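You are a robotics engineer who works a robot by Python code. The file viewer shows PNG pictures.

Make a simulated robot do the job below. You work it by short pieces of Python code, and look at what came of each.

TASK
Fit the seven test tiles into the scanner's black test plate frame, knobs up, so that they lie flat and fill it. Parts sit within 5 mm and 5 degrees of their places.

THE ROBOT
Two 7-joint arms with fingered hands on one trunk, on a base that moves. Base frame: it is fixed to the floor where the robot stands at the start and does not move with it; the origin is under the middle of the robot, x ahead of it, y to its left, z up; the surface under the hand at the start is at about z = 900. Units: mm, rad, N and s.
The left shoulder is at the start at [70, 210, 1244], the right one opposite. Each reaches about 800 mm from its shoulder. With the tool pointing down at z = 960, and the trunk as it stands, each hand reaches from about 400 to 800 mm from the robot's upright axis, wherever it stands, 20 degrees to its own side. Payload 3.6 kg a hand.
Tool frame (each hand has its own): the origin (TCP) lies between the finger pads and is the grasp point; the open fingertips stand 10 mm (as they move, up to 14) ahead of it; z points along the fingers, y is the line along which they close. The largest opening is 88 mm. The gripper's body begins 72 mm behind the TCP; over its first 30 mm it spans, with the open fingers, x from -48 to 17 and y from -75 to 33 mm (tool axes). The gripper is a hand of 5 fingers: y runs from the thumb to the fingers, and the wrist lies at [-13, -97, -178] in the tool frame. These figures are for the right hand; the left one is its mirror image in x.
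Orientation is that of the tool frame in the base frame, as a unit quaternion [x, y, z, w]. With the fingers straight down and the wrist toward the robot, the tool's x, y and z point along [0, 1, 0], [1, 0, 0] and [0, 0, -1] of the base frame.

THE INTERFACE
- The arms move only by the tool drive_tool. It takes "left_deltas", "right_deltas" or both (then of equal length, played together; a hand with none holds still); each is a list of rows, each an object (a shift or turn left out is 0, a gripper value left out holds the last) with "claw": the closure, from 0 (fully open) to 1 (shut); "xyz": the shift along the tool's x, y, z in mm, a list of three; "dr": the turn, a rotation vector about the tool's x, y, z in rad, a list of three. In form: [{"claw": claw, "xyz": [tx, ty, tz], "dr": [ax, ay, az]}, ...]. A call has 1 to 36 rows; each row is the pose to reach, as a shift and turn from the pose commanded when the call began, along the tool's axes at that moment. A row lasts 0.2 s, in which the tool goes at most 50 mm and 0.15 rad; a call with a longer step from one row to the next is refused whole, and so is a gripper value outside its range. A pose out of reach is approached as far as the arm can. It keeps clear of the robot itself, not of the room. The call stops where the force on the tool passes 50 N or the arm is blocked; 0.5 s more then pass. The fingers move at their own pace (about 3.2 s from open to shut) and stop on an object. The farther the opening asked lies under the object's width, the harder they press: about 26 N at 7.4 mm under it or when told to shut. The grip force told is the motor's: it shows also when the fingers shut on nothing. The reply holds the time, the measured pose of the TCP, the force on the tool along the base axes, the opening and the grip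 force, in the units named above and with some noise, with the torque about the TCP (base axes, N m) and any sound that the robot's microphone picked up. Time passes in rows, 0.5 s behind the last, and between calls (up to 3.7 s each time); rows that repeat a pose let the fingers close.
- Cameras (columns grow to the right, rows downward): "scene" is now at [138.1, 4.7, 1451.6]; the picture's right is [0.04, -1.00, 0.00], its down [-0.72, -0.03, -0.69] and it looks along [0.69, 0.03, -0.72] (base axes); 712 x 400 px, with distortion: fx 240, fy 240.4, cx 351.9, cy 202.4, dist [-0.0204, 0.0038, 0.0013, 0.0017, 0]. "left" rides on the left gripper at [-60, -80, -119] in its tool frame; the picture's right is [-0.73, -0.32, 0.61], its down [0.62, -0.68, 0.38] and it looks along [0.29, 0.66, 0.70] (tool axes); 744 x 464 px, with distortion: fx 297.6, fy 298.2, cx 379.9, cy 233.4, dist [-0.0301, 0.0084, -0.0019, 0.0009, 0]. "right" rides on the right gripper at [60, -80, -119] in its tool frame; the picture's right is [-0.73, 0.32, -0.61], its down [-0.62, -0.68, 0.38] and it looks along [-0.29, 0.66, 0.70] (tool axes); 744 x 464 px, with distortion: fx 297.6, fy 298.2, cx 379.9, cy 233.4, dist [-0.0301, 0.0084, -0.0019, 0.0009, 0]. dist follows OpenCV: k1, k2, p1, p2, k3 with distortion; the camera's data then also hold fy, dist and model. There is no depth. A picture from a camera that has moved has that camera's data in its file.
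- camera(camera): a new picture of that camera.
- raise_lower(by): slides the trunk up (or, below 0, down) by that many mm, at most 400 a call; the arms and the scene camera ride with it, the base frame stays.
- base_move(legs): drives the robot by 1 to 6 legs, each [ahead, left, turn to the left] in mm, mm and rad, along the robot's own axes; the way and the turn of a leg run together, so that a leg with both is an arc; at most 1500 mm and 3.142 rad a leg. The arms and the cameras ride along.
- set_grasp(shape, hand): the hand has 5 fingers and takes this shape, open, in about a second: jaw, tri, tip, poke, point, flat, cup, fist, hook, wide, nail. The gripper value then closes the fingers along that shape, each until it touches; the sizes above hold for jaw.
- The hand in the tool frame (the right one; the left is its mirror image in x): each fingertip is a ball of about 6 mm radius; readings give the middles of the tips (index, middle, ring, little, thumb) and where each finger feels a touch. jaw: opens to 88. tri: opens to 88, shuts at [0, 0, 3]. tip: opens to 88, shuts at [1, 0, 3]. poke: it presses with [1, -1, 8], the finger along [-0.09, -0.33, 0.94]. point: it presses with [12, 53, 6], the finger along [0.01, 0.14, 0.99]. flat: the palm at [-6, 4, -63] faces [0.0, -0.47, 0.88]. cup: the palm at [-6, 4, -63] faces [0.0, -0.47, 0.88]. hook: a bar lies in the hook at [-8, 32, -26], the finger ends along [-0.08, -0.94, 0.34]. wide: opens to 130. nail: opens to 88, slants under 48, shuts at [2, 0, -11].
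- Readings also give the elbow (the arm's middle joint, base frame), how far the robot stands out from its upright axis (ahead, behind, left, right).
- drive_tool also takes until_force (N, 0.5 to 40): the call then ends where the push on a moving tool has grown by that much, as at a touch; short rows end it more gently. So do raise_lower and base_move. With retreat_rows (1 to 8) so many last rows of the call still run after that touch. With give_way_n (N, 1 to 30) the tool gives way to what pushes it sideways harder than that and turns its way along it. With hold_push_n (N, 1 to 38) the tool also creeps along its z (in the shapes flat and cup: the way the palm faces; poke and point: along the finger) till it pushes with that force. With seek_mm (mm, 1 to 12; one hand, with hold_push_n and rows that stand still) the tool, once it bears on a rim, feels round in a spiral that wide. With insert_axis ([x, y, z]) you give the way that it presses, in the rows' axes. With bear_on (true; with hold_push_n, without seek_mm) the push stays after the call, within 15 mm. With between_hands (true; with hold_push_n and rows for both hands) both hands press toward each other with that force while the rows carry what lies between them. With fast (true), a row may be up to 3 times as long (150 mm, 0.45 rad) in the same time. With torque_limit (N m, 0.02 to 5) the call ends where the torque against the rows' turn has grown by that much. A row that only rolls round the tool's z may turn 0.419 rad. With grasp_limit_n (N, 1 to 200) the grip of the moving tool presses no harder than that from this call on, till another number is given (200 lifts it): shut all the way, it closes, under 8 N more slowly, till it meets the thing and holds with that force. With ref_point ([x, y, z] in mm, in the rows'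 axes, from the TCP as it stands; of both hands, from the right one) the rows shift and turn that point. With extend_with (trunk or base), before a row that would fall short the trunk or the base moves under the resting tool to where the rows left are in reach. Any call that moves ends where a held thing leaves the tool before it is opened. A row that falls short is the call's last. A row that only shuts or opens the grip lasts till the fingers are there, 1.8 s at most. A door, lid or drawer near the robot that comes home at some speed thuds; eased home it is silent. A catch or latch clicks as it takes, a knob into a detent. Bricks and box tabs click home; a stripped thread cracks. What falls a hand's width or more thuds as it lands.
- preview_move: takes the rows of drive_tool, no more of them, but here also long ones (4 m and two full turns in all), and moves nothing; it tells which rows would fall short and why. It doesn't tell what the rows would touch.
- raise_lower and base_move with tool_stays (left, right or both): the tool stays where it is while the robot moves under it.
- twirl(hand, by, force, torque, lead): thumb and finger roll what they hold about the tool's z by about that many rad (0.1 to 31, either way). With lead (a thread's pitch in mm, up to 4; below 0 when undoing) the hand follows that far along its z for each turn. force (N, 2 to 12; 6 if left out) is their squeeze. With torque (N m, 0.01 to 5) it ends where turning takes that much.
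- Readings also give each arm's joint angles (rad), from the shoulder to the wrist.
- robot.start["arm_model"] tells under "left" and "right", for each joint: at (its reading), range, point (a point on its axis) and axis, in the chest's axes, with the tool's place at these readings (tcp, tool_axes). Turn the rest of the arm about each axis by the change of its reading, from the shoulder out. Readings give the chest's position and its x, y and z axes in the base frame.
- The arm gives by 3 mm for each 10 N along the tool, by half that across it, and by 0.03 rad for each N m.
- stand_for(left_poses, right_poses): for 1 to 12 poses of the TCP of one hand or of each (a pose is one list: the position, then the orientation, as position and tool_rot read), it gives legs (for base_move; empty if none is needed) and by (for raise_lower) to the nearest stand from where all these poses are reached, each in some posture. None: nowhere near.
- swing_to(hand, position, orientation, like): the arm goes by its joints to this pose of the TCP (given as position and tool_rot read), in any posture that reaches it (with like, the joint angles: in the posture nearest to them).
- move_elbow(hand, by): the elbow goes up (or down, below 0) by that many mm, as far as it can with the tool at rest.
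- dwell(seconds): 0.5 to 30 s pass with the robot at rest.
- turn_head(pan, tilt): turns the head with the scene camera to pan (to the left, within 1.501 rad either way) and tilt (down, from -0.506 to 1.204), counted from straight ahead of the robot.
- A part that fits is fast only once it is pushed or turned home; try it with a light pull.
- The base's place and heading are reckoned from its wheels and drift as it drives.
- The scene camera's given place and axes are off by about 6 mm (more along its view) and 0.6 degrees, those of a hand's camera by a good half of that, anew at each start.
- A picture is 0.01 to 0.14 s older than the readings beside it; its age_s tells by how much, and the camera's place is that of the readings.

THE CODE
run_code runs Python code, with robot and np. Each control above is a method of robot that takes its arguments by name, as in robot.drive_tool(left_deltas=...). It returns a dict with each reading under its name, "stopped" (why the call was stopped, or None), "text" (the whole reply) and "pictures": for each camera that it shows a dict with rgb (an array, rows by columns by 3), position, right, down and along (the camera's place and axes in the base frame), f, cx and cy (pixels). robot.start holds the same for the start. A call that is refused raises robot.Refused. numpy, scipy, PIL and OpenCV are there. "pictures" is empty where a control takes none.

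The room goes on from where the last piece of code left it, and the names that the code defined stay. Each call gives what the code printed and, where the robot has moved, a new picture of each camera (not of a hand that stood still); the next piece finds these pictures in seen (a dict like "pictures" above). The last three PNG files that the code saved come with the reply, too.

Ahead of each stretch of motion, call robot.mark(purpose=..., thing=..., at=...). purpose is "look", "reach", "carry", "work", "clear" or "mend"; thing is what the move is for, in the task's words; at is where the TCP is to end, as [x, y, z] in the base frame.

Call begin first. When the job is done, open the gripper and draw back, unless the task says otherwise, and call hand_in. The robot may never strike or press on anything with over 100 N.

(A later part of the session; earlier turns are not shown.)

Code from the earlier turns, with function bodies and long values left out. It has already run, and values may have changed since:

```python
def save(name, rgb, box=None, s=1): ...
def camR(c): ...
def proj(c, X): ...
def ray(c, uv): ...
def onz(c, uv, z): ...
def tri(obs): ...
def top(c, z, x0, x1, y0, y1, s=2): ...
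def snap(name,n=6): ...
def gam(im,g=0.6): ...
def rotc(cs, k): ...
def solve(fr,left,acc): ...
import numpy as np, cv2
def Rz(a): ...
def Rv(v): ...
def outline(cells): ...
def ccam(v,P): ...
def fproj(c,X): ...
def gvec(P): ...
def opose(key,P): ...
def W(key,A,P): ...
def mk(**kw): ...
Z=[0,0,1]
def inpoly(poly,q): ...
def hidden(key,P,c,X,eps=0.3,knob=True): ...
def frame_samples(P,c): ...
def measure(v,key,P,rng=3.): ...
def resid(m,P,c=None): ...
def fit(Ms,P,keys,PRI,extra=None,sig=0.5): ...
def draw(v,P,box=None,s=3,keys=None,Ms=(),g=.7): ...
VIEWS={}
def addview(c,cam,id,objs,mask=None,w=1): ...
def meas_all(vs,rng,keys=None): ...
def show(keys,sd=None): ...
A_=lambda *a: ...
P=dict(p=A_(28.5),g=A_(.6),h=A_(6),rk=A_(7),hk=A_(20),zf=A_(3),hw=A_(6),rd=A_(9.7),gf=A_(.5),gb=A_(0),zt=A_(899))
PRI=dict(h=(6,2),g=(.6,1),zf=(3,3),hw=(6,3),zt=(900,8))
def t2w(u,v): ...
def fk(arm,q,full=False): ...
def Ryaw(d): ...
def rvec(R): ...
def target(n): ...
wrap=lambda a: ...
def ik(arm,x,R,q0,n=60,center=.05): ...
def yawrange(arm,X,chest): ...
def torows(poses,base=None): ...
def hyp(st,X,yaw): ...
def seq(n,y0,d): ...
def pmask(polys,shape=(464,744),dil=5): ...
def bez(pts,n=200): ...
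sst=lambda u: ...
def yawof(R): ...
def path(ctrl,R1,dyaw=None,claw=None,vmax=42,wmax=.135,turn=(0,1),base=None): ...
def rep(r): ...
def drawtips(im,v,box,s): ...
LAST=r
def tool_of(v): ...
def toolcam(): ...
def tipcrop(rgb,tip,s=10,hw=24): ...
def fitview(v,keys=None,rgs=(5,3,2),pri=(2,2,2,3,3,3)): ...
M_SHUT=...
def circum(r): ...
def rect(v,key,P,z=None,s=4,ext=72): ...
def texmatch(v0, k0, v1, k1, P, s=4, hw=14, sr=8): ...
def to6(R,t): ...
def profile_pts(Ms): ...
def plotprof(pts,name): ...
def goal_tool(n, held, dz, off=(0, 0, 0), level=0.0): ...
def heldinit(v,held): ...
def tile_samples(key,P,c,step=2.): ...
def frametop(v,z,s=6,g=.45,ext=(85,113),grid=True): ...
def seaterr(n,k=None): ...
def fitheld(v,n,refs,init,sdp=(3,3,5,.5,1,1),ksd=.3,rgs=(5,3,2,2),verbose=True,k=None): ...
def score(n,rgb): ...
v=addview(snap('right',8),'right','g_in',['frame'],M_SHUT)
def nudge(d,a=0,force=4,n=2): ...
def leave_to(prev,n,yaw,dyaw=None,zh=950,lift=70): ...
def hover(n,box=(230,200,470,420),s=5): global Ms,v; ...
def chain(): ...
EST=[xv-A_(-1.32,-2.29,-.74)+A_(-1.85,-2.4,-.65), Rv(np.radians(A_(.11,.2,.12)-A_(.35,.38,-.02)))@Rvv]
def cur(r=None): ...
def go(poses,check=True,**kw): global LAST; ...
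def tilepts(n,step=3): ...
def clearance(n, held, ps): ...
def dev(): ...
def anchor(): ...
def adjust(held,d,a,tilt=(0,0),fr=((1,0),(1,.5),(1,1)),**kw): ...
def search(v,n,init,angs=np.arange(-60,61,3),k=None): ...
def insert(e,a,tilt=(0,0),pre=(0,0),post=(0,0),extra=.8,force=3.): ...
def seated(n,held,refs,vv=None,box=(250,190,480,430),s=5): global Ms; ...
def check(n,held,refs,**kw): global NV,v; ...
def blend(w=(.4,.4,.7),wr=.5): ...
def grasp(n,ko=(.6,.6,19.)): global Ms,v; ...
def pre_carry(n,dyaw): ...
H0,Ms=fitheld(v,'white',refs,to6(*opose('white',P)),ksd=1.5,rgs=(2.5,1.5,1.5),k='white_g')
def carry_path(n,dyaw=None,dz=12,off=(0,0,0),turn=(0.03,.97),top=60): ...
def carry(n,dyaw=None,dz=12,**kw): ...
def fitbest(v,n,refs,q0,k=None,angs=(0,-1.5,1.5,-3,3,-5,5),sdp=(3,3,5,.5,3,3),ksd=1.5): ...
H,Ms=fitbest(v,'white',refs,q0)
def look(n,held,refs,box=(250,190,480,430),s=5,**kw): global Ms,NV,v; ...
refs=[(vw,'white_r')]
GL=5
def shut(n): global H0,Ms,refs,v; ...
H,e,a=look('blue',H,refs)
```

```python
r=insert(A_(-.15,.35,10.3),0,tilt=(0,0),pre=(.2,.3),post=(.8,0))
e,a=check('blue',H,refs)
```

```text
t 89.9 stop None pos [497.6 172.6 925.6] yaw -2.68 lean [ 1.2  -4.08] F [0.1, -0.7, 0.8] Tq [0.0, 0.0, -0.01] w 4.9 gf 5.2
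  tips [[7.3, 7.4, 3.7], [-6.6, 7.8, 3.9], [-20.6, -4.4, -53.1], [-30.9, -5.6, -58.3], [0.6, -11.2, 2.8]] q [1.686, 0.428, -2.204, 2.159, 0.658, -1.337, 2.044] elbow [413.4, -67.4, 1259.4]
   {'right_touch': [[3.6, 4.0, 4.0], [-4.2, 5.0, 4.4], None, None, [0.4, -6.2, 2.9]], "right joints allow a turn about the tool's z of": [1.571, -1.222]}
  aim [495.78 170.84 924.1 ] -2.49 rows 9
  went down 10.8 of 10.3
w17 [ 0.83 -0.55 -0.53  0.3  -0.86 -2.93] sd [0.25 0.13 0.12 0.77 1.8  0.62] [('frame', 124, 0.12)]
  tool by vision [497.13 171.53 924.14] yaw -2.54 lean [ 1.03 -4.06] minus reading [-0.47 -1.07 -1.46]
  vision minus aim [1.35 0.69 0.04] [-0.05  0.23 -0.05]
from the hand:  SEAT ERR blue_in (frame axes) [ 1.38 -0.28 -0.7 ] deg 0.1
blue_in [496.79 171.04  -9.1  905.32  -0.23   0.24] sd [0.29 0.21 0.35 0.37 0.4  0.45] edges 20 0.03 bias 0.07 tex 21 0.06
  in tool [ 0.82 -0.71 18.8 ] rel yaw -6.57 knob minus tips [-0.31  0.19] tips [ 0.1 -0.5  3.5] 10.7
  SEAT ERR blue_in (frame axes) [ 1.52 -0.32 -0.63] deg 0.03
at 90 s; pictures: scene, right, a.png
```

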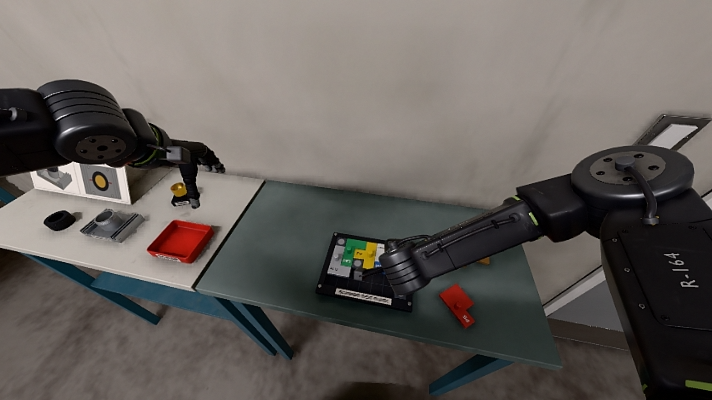

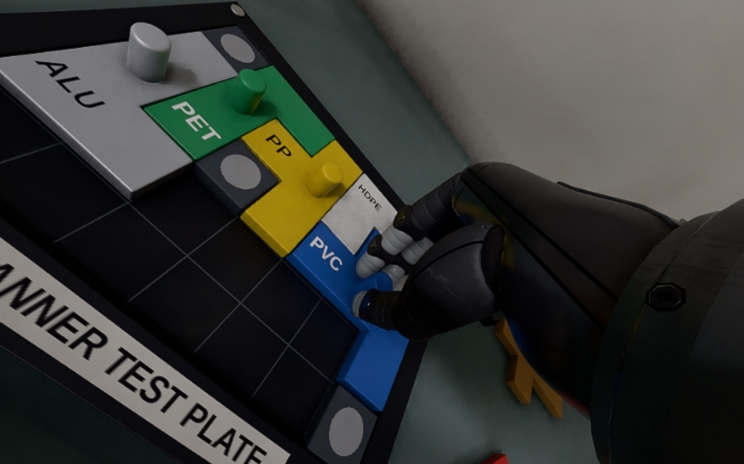

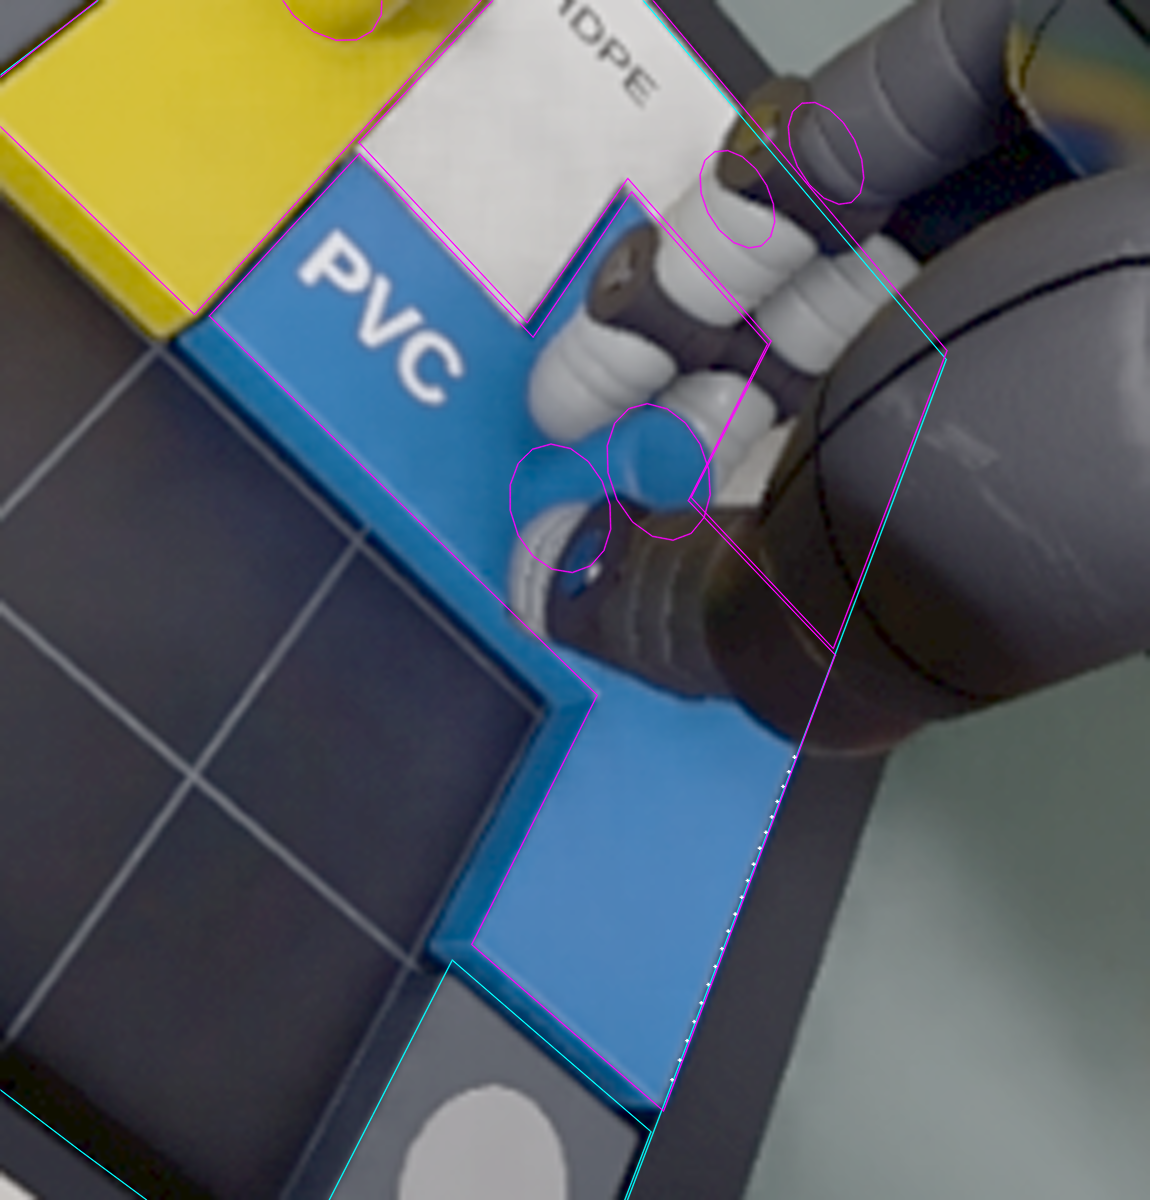

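```python
x0,R0=cur()
for y0 in(110,120,130,140):
    o=[]
    for tl in(0,7):
        a=P['brown'][:2]; b=target('brown')[:2]; d=-172.2
        ps=[(x0+[0,0,40],R0),(A_(*(a+x0[:2])/2,975),Ryaw(y0/2)),(A_(*a,955),Ryaw(y0)),(A_(*a,918),Ryaw(y0)),(A_(*a,960),Ryaw(y0)),(A_(*(a+b)/2,975),Ryaw(y0+d/2)),(A_(*b,960),Ryaw(y0+d)),(A_(*b,923),Rv(np.radians([tl,-tl/2,-4]))@Ryaw(y0+d))]
        o.append(robot.preview_move(right_deltas=torows(ps))['text'].split('\n')[0][:110])
    print(y0,o)
save('a.png',frametop(VIEWS['w15'],7,s=6,ext=(105,118),g=.6))
save('b.png',frametop(VIEWS['left0'],7,s=6,ext=(105,118),g=.6))
```

```text
110 ['every row is in reach', "right hand would fall short: row 8 (row 8: the arm would meet the robot's body; short by 15.0 mm and 0.07 rad;"]
120 ['every row is in reach', 'every row is in reach']
130 ['every row is in reach', 'every row is in reach']
140 ['every row is in reach', 'every row is in reach']
at 90 s; pictures: scene, a.png, b.png
```

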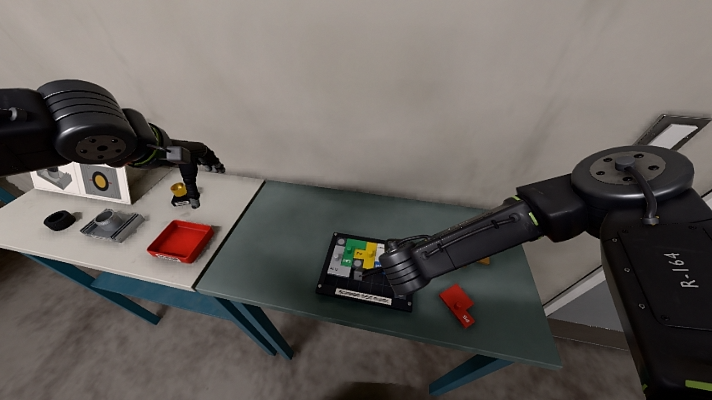

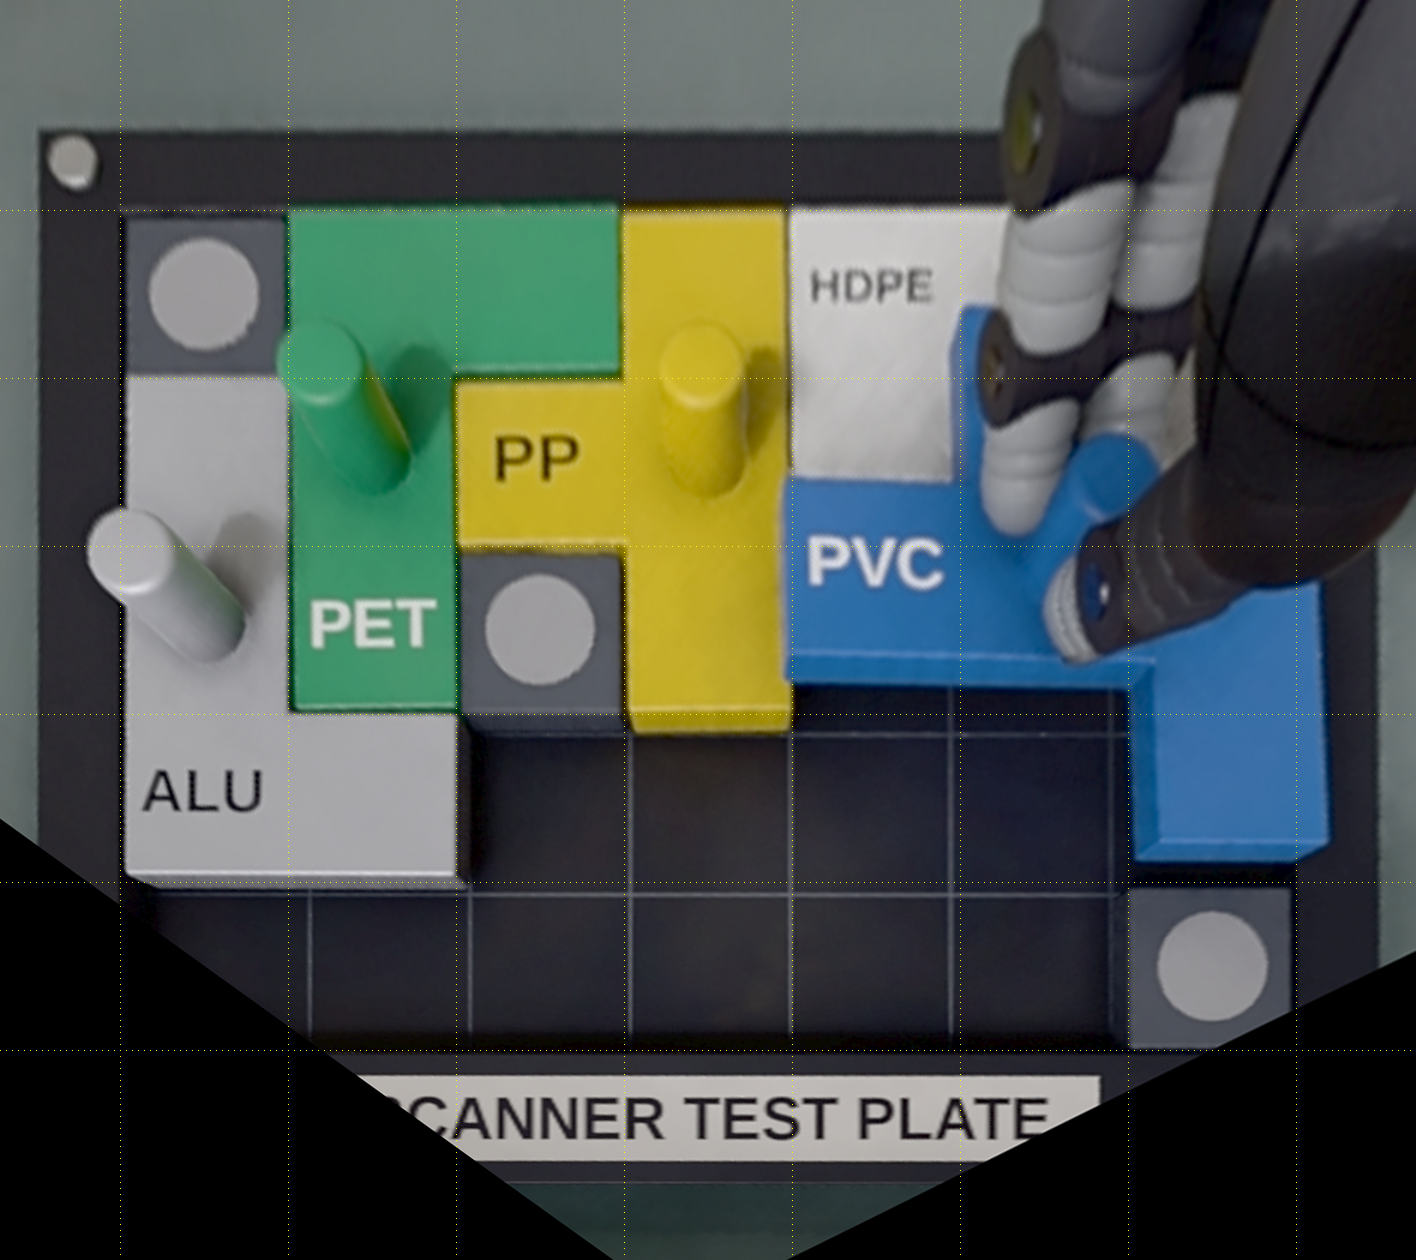

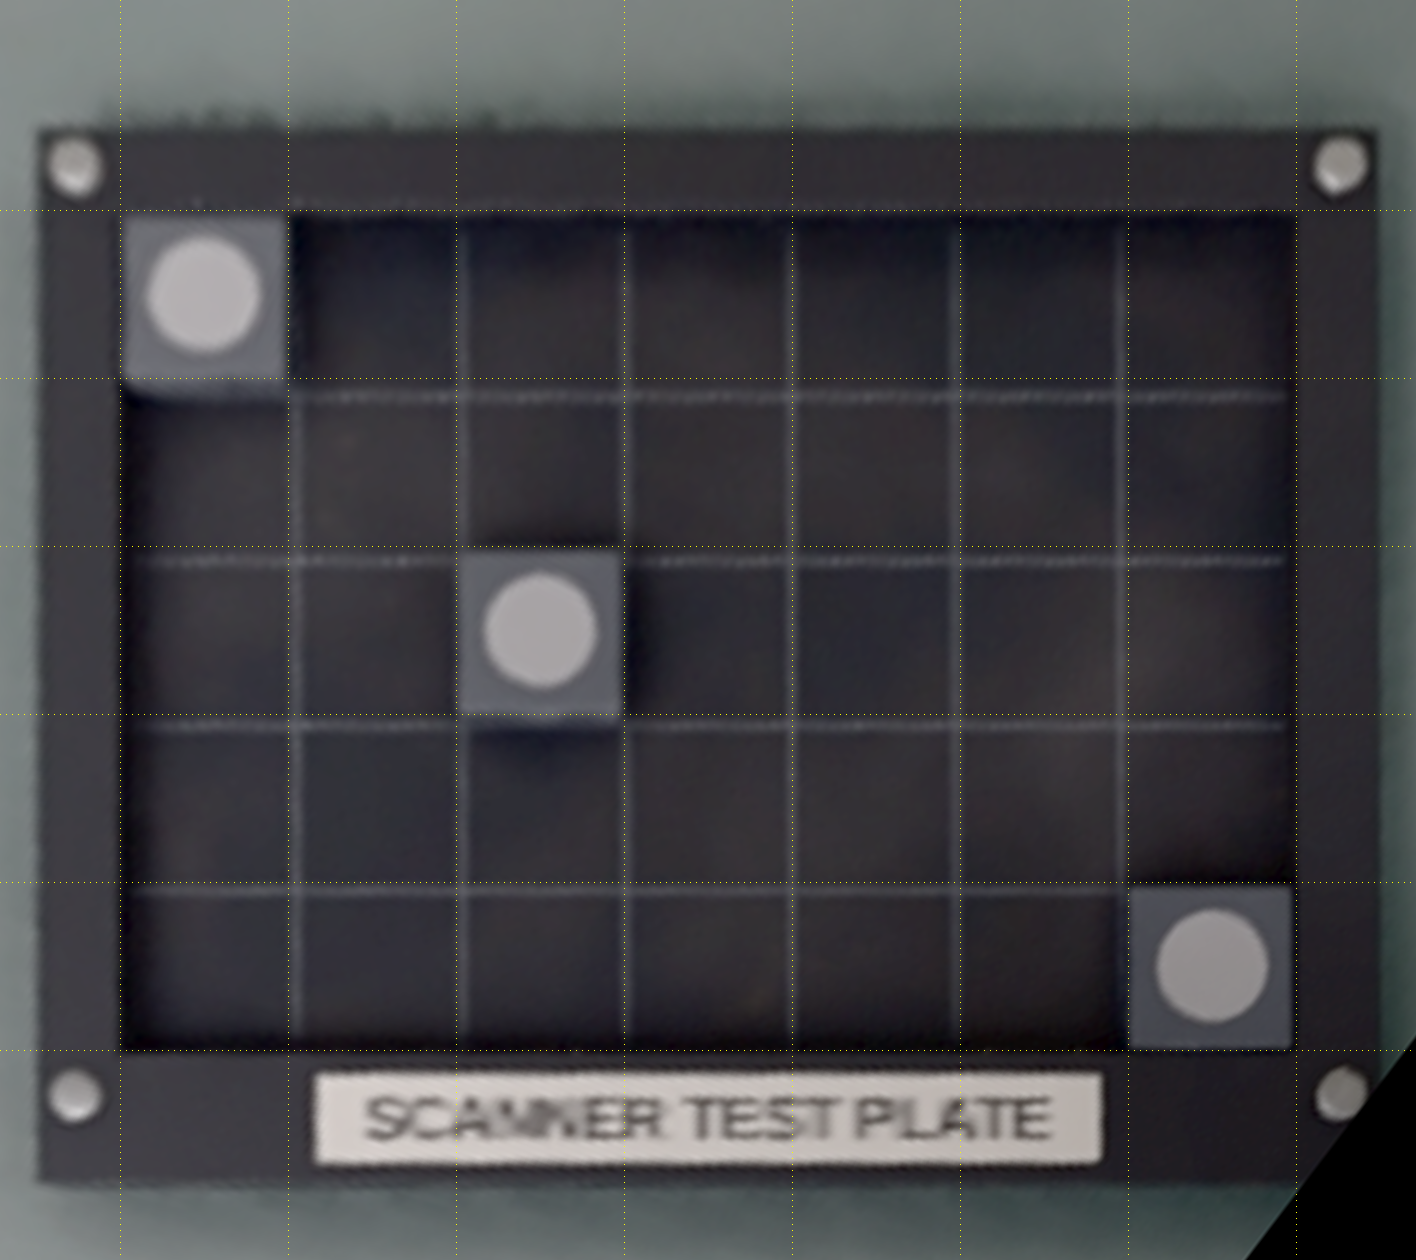

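```python
GK=['p','g','h','rk','hk','zf','hw','rd','gf','gb','ro','hr','l0','l1','ly','lz','sx','sr','sz']
P.update(l0=A_(74.2),l1=A_(88.5),ly=A_(65.3),lz=A_(6.8),sx=A_(7.5),sr=A_(4.),sz=A_(7.6))
_fs=frame_samples
def frame_samples(P,c):
    S=_fs(P,c)
    for f in np.linspace(-.95,.95,30):
        S.append((mk(l0=[-1],ly=[0,f],zf=Z,lz=Z),[0,1,0],[1,0,0],'lab')); S.append((mk(l1=[-1],ly=[0,f],zf=Z,lz=Z),[0,1,0],[-1,0,0],'lab'))
    for f in np.linspace(.15,.85,8):
        for s in(-1,1): S.append((mk(l0=[-f],l1=[f-1],ly=[0,s],zf=Z,lz=Z),[1,0,0],[0,s,0],'lab'))
    for sx in(-1,1):
        for sy in(-1,1):
            for a in np.arange(14)*np.pi/7: S.append((mk(p=[2.5*sx,3.5*sy],sx=[sx,sy],sr=[np.cos(a),np.sin(a)],zf=Z,sz=Z),[-np.sin(a),np.cos(a),0],[np.cos(a),np.sin(a),0],'screw'))
    return S
ids=['g_over','w2','w10','w11','w13','w15','w17']
for it in range(2):
    Mf=meas_all([VIEWS[i] for i in ids],2,['frame']); kk=['l0','l1','ly','lz','sx','sr','sz','hw']; sd=fit(Mf,P,kk+['v_'+i for i in ids],PRI,sig=.3)
show(kk,sd); print([(m['v']['id'],len(m['uv']),round(float(resid(m,P).std()),2)) for m in Mf])
EST[0]=EST[0]+[.6,.4,0]
r=leave_to('blue','brown',125,dyaw=125-yawof(cur()[1]))
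hover('brown',box=(170,200,470,440),s=4); dev()
```

```text
l0 [74.23] [0.02]
l1 [88.38] [0.02]
ly [65.13] [0.05]
lz [6.77] [0.08]
sx [7.28] [0.03]
sr [3.77] [0.02]
sz [7.81] [0.05]
hw [7.] [0.03]
[('g_over', 206, 0.21), ('w2', 166, 0.16), ('w10', 186, 0.14), ('w11', 180, 0.14), ('w13', 123, 0.17), ('w15', 187, 0.13), ('w17', 177, 0.14)]
t 91.4 stop None pos [496.9 172.6 924.3] yaw -2.68 lean [ 1.2  -4.08] F [0.4, -0.2, -0.2] Tq [-0.03, -0.01, -0.02] w 23.4 gf 0.1
  tips [[7.2, 17.5, 4.1], [-7.9, 19.3, 3.7], [-19.9, -5.9, -48.4], [-31.0, -6.9, -53.8], [-0.6, -18.8, 3.8]] q [1.682, 0.428, -2.206, 2.157, 0.654, -1.337, 2.044] elbow [412.9, -69.8, 1256.8]
   {'left_mean force': [-0.16, 0.05, -0.05], 'right_mean force': [0.03, -0.09, 0.58], "right joints allow a turn about the tool's z of": [1.571, -1.222]}
  aim [496.38 171.24 924.1 ] -2.49 rows 1
t 96.2 stop None pos [555.9 -21.9 951.3] yaw 124.8 lean [-0.03  0.11] F [-0.1, -0.5, -0.7] Tq [0.01, 0.03, -0.01] w 23.4 gf 0.0
  tips [[7.2, 17.5, 4.1], [-8.0, 17.9, 3.2], [-21.4, -6.4, -46.0], [-29.8, -7.4, -51.9], [-0.6, -18.8, 3.8]] q [1.567, 0.812, -1.96, 1.22, 2.346, -1.408, -1.974] elbow [355.6, -167.6, 1231.9]
   {"right joints allow a turn about the tool's z of": [1.396, -0.175]}
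  aim [555.79 -21.65 950.  ] 125.0 rows 21
brown_hov [-1.22 -1.63 -1.43 -0.35  0.15 -1.81] sd [0.13 0.21 0.16 0.82 0.53 0.65] [('brown', 125, 0.28), ('red', 116, 0.19), ('frame', 151, 0.23)]
  tool by vision [555.06 -22.06 948.96] yaw 124.83 lean [ 0.08 -0.02] minus reading [-0.84 -0.16 -2.34]
brown [555.76 -21.72 -16.97] change [-0.02 -0.07  0.01]
  vision minus aim [-0.73 -0.4  -1.04] [-0.02 -0.08 -0.17]
at 96 s; pictures: scene, right, a.png
```

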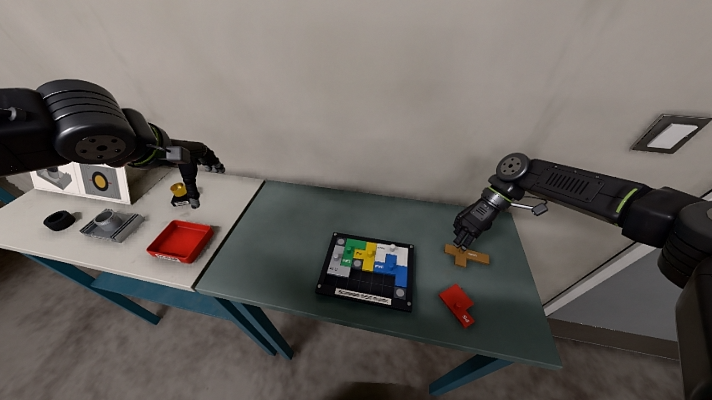

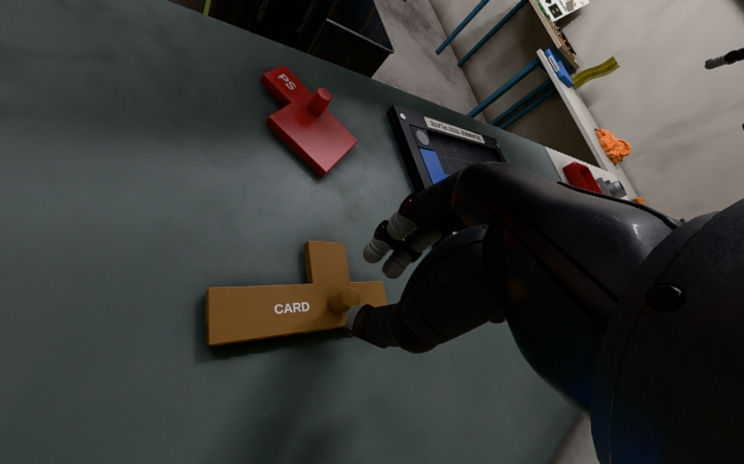

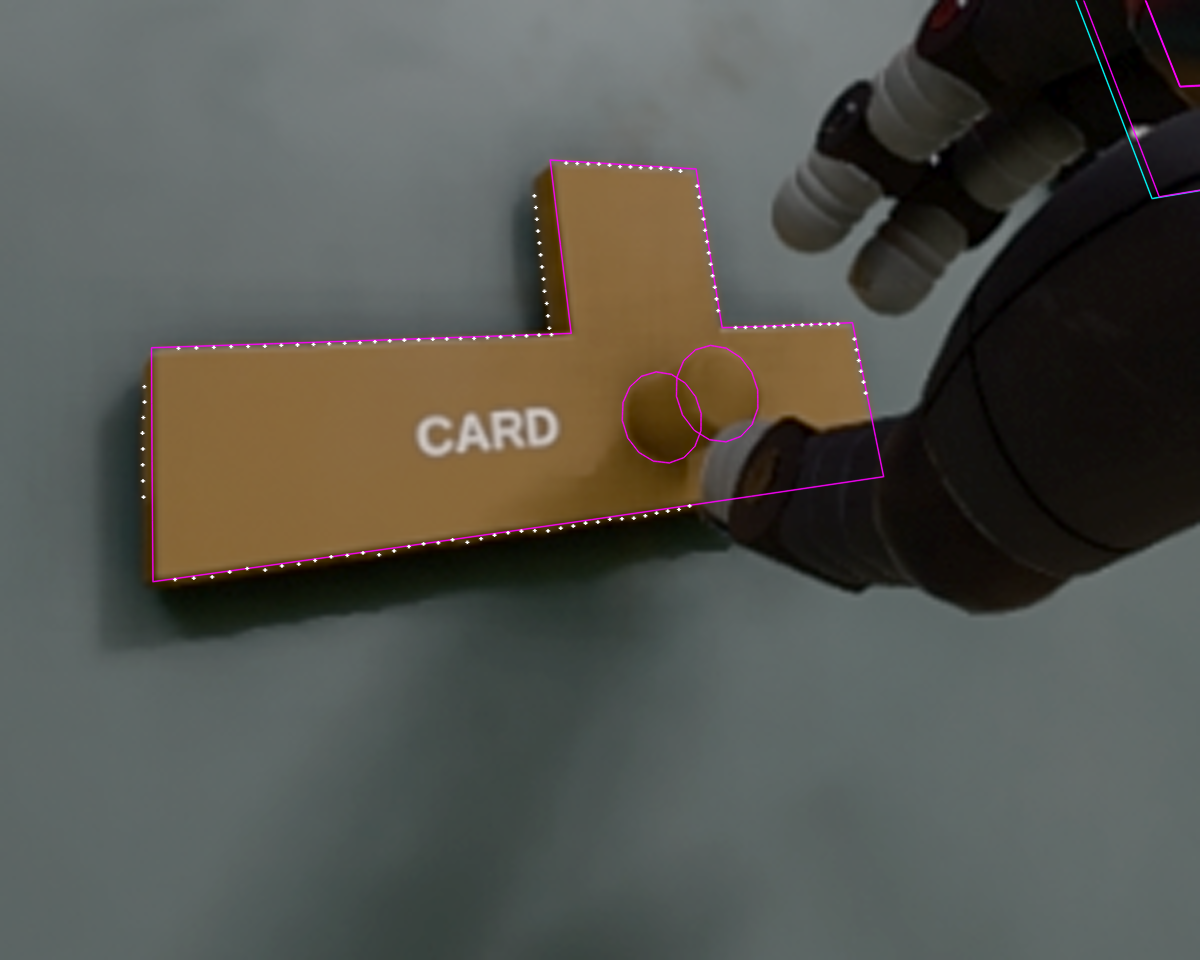

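```python
if pre_carry('brown',-175):
    grasp('brown',ko=(.9,.4,18.7))
    save('a.png',draw(v,P,(170,200,470,440),4,Ms=Ms))
```

```text
-175 28 every row is in reach
  vision minus aim [-0.73 -0.4  -1.04] [-0.02 -0.08 -0.17]
t 98.9 stop None pos [555.9 -18.7 920.6] yaw 124.8 lean [0. 0.] F [-0.8, 0.4, 1.0] Tq [-0.02, 0.02, 0.0] w 20.8 gf 0.1
  tips [[6.4, 17.0, 4.4], [-8.0, 16.0, 2.6], [-21.4, -6.4, -46.0], [-31.6, -6.6, -52.5], [0.1, -17.2, 3.0]] q [1.494, 0.777, -1.946, 1.164, 2.332, -1.377, -2.011] elbow [358.1, -159.5, 1214.7]
   {"right joints allow a turn about the tool's z of": [1.222, -0.349]}
  aim [556.73 -21.53 918.13] 124.92 rows 6
brown_down [-0.89 -2.26 -1.14 -0.88 -0.42 -2.03] sd [0.12 0.17 0.18 0.84 0.45 0.74] [('brown', 89, 0.64), ('red', 116, 0.16), ('frame', 170, 0.28)]
  tool by vision [556.68 -20.02 918.24] yaw 124.82 lean [ 0.12 -0.17] minus reading [ 0.78 -1.32 -2.36]
  vision minus aim [-0.05  1.52  0.12] [-0.17 -0.12 -0.09]
knob base in tool [ 1.72 -0.81 18.82]
t 100.7 stop None pos [555.9 -18.5 920.6] yaw 124.8 lean [0. 0.] F [0.6, 0.0, 0.4] Tq [0.0, 0.03, -0.04] w 3.7 gf 4.3
  tips [[7.7, 7.6, 4.1], [-8.0, 4.7, 3.5], [-21.0, -5.1, -50.5], [-31.0, -5.8, -56.8], [0.3, -11.1, 2.9]] q [1.494, 0.777, -1.946, 1.164, 2.332, -1.377, -2.011] elbow [358.1, -159.5, 1214.7]
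   {'left_mean force': [-0.06, -0.31, 0.21], 'right_mean force': [-0.14, 0.07, 0.31], 'right_touch': [[5.0, 5.3, 3.9], [-4.2, 3.2, 3.3], None, None, [1.3, -7.6, 2.6]], "right joints allow a turn about the tool's z of": [1.222, -0.349]}
  aim [556.73 -21.53 918.13] 124.92 rows 2
starts [(74, np.float64(-13.6)), (74, np.float64(-13.6)), (74, np.float64(-13.6)), (74, np.float64(-13.6)), (74, np.float64(-13.6)), (72, np.float64(-13.7)), (24, np.float64(-14.9))]
brown_g [555.34 -22.32 -13.57 900.08   0.2   -0.77] sd [0.06 0.11 0.07 0.19 0.22 0.32] edges 98 0.25 bias 0.01 tex 17 0.08
  in tool [ 2.41 -1.06 18.17] rel yaw -138.39 knob minus tips [ 1.51 -0.44] tips [ 1.1 -0.6  3.5] 10.5
at 101 s; pictures: scene, right, a.png
```

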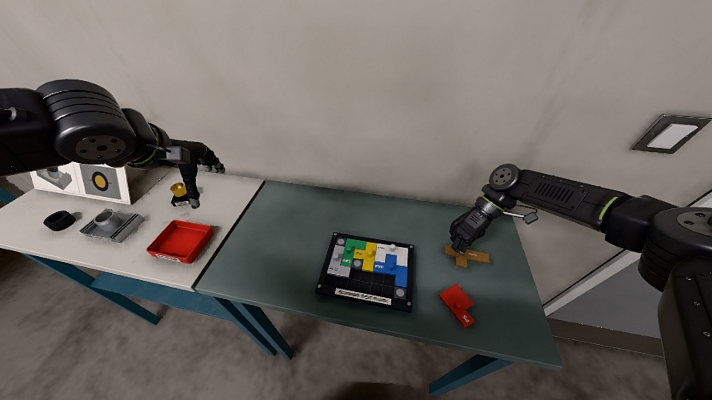

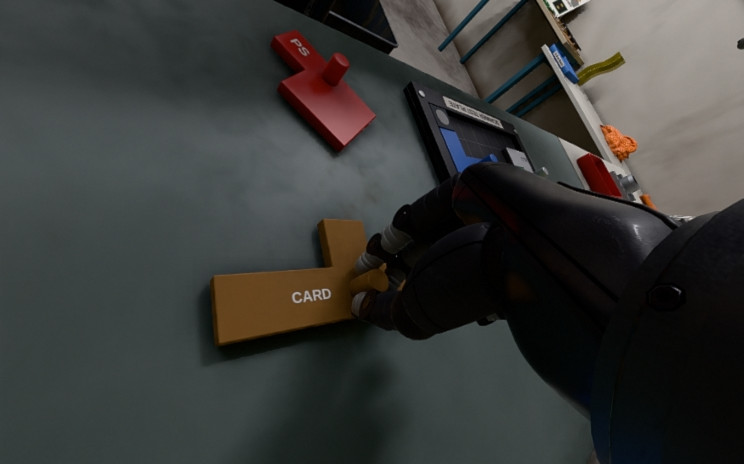

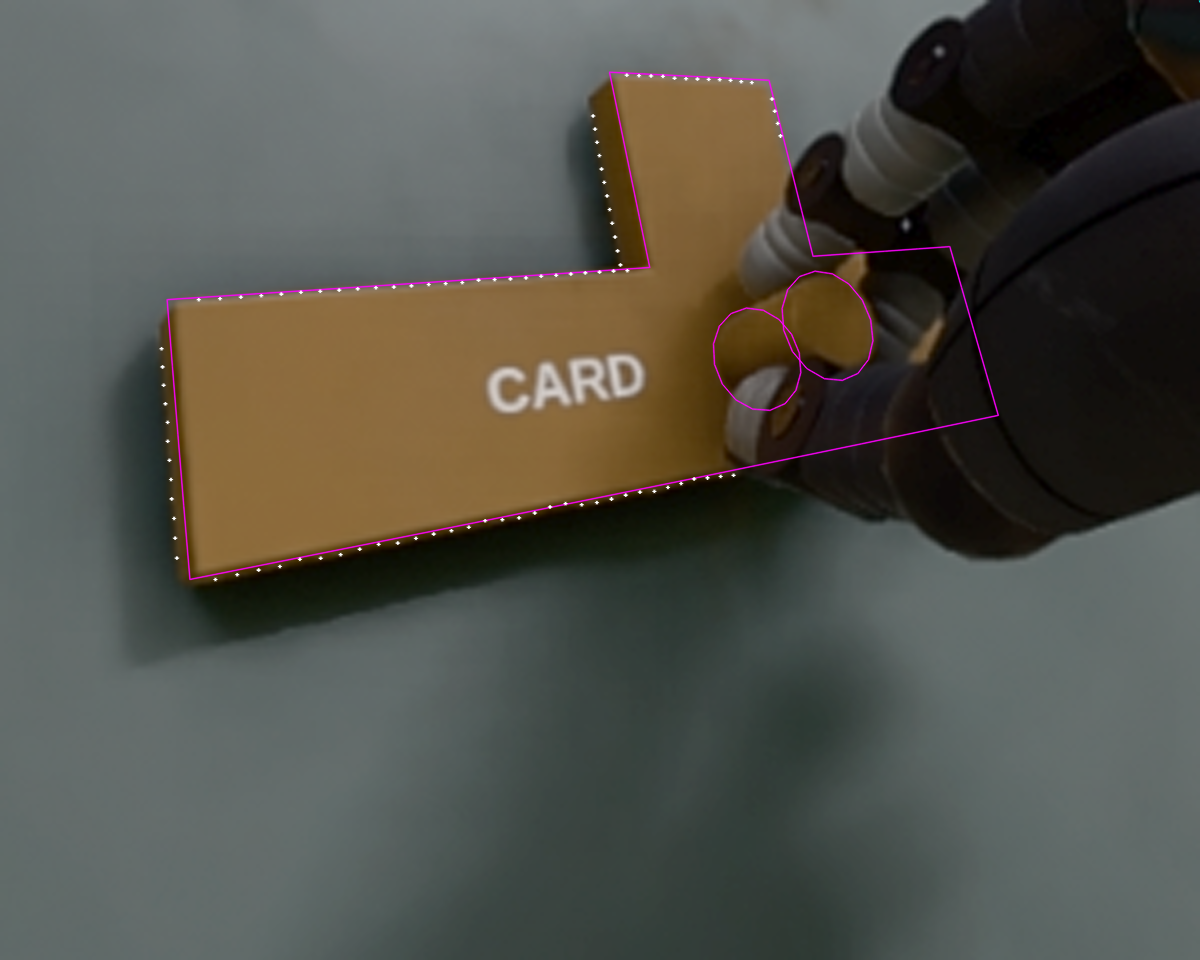

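```python
EST[0]=EST[0]+[0,.5,0]
r=carry('brown',-175,dz=21,off=(0,-1.5,0),top=72,turn=(.02,.95))
H,e,a=look('brown',H0,refs,box=(170,170,520,440),s=4,sdp=(3,3,5,.5,6,6),angs=(0,-2,2,-4,4,-7,7)); dev()
```

```text
goal [451.9 259.6 945.1] -50.7 clearance ((np.float64(35.6), 'alu'), np.float64(159.3)) rows 33
t 108.2 stop None pos [451.8 261.7 947.3] yaw -50.74 lean [ 0.15 -0.07] F [-0.7, 0.3, 1.4] Tq [0.0, 0.03, -0.02] w 2.5 gf 4.7
  tips [[7.7, 7.6, 4.1], [-8.0, 4.7, 3.5], [-21.0, -4.2, -53.6], [-31.3, -5.5, -58.0], [0.3, -11.1, 2.9]] q [1.911, -0.187, -2.234, 1.868, 1.51, -1.41, 2.859] elbow [409.6, 115.1, 1325.1]
   {'right_touch': [[6.7, 4.9, 4.3], [-2.5, 2.1, 2.6], None, None, [0.3, -7.5, 2.9]], "right joints allow a turn about the tool's z of": [0.524, -5.411]}
  aim [451.95 259.6  945.12] -50.74 rows 33
w18 [ 0.03  0.36  1.35  2.48  0.46 -1.41] sd [0.18 0.33 0.13 1.41 0.98 1.05] [('frame', 121, 0.2)]
  tool by vision [452.15 259.83 945.23] yaw -50.72 lean [ 0.14 -0.04] minus reading [ 0.35 -1.87 -2.07]
starts [(82, np.float64(171.6)), (82, np.float64(171.6)), (82, np.float64(171.6)), (82, np.float64(171.6)), (82, np.float64(171.6)), (9, np.float64(165.5)), (8, np.float64(166.2))]
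brown_h [452.77 262.1  171.46 927.82  -2.05   4.9 ] sd [0.07 0.17 0.1  0.19 0.41 0.39] edges 92 0.28 bias 0.54 tex 17 0.25
  in tool [ 1.9  -1.4  17.42] rel yaw -137.83 knob minus tips [ 2.06 -0.4 ] tips [ 1.1 -0.6  3.5] 10.5
  SEAT ERR brown_h (frame axes) [-0.39 -1.4  21.86] deg 0.59
  vision minus aim [0.2  0.23 0.11] [-0.04 -0.14  0.02]
at 108 s; pictures: scene, right, a.png
```

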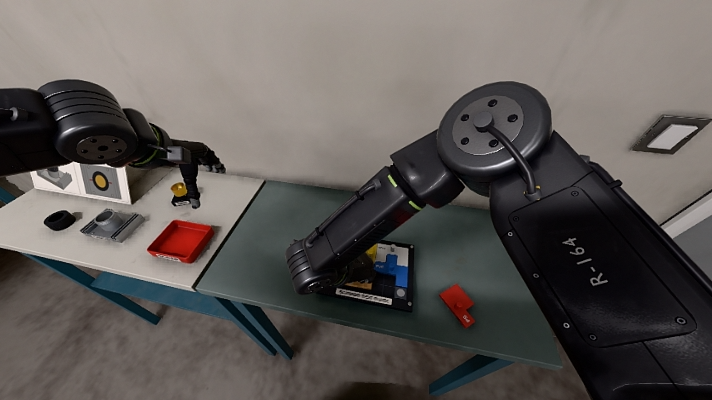

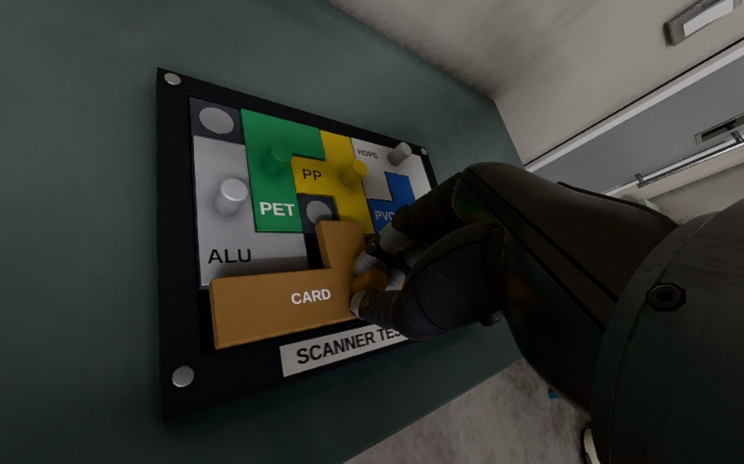

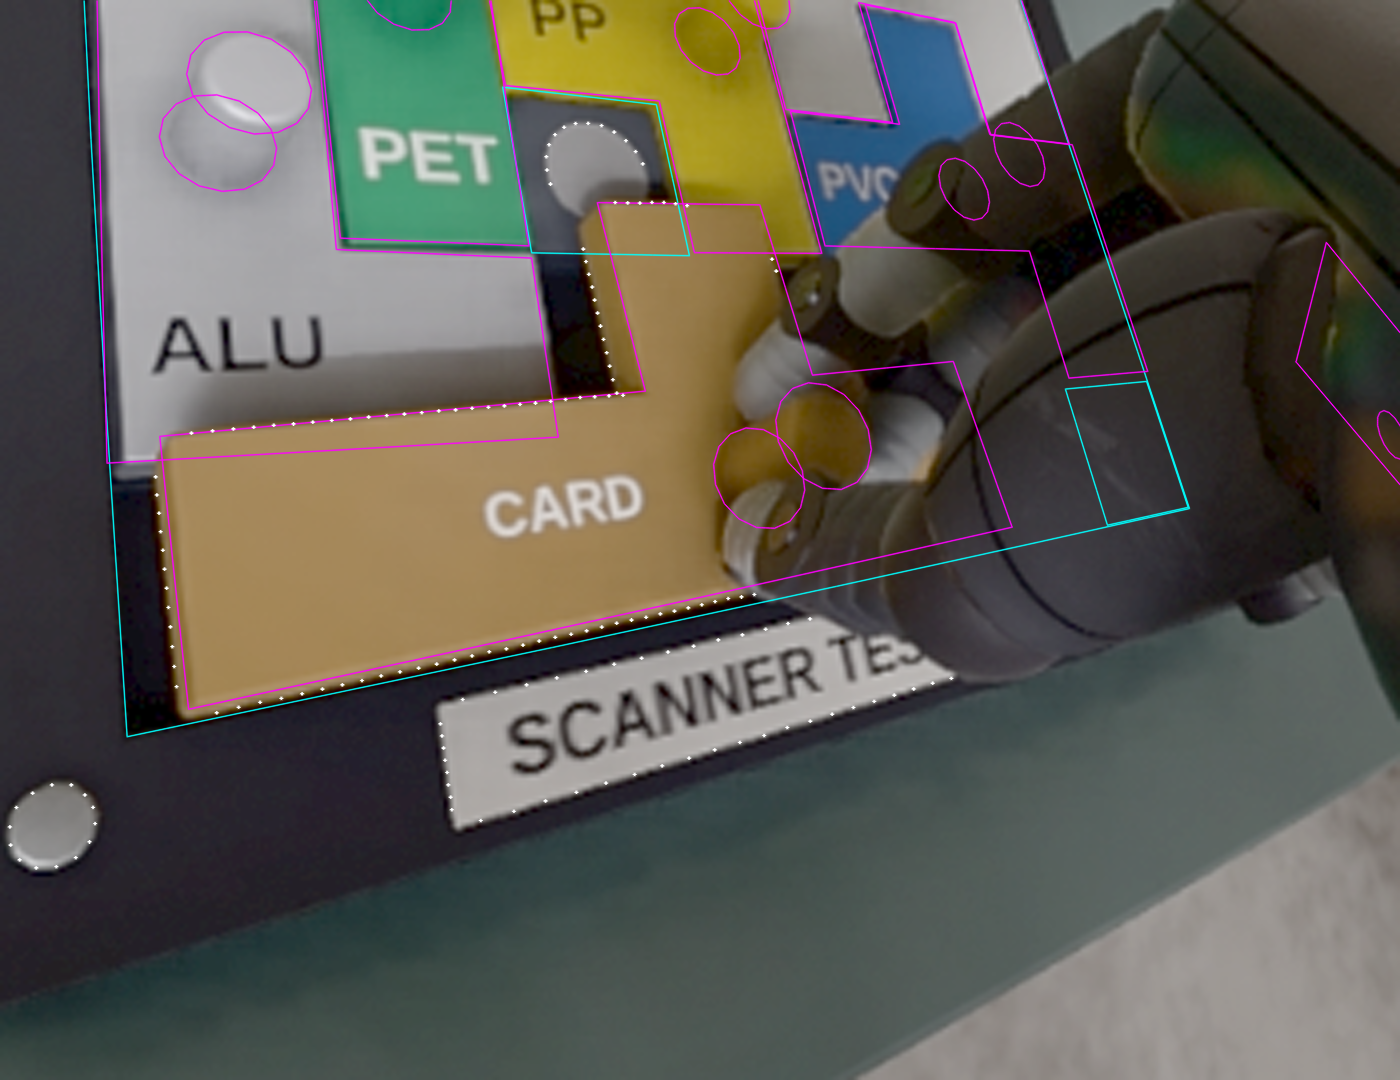

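```python
H=(H[0],H[1]+[-.4,.55,.9])
r=adjust(H,(.55,0,-10.3),-.6,tilt=(2.,-4.),fr=((.3,.4),(.75,.85),(1,1)))
BX=dict(box=(170,170,520,440),s=4)
H,e,a=look('brown',H,refs,sdp=(3,3,5,.2,3,3),**BX); dev()
```

```text
t 109.3 stop None pos [451.6 260.7 936. ] yaw -51.32 lean [3.88 2.09] F [0.0, 0.6, -1.3] Tq [-0.04, 0.02, 0.01] w 2.5 gf 4.8
  tips [[7.7, 7.6, 4.1], [-8.0, 4.7, 3.5], [-21.0, -4.2, -53.6], [-31.3, -5.5, -58.0], [0.3, -11.1, 2.9]] q [1.883, -0.194, -2.258, 1.902, 1.422, -1.408, 2.981] elbow [410.0, 116.7, 1315.9]
   {'right_touch': [[5.0, 4.8, 4.3], [-2.8, 2.5, 3.0], None, None, [1.6, -7.1, 2.8]], "right joints allow a turn about the tool's z of": [0.0, -6.283]}
  aim [451.2  258.89 934.67] -51.34 rows 3
w19 [ 0.14 -0.02  0.57  1.83  2.8   0.34] sd [0.16 0.3  0.13 1.34 0.93 0.98] [('frame', 120, 0.19)]
  tool by vision [451.44 258.23 934.66] yaw -51.4 lean [3.98 1.89] minus reading [-0.16 -2.47 -1.34]
starts [(84, np.float64(171.0)), (84, np.float64(171.0)), (84, np.float64(171.0)), (84, np.float64(171.0)), (84, np.float64(171.0)), (84, np.float64(171.0)), (84, np.float64(171.0))]
brown_h [453.38 261.32 171.   916.62   1.19  -0.67] sd [0.06 0.11 0.08 0.16 0.27 0.39] edges 95 0.15 bias 0.3 tex 17 0.45
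  in tool [ 2.09 -1.53 18.23] rel yaw -137.6 knob minus tips [ 1.78 -0.53] tips [ 1.1 -0.6  3.5] 10.5
  SEAT ERR brown_h (frame axes) [ 0.33 -2.08 10.66] deg 0.13
  vision minus aim [ 0.24 -0.67 -0.01] [-0.08  0.03 -0.06]
at 109 s; pictures: scene, right, a.png
```

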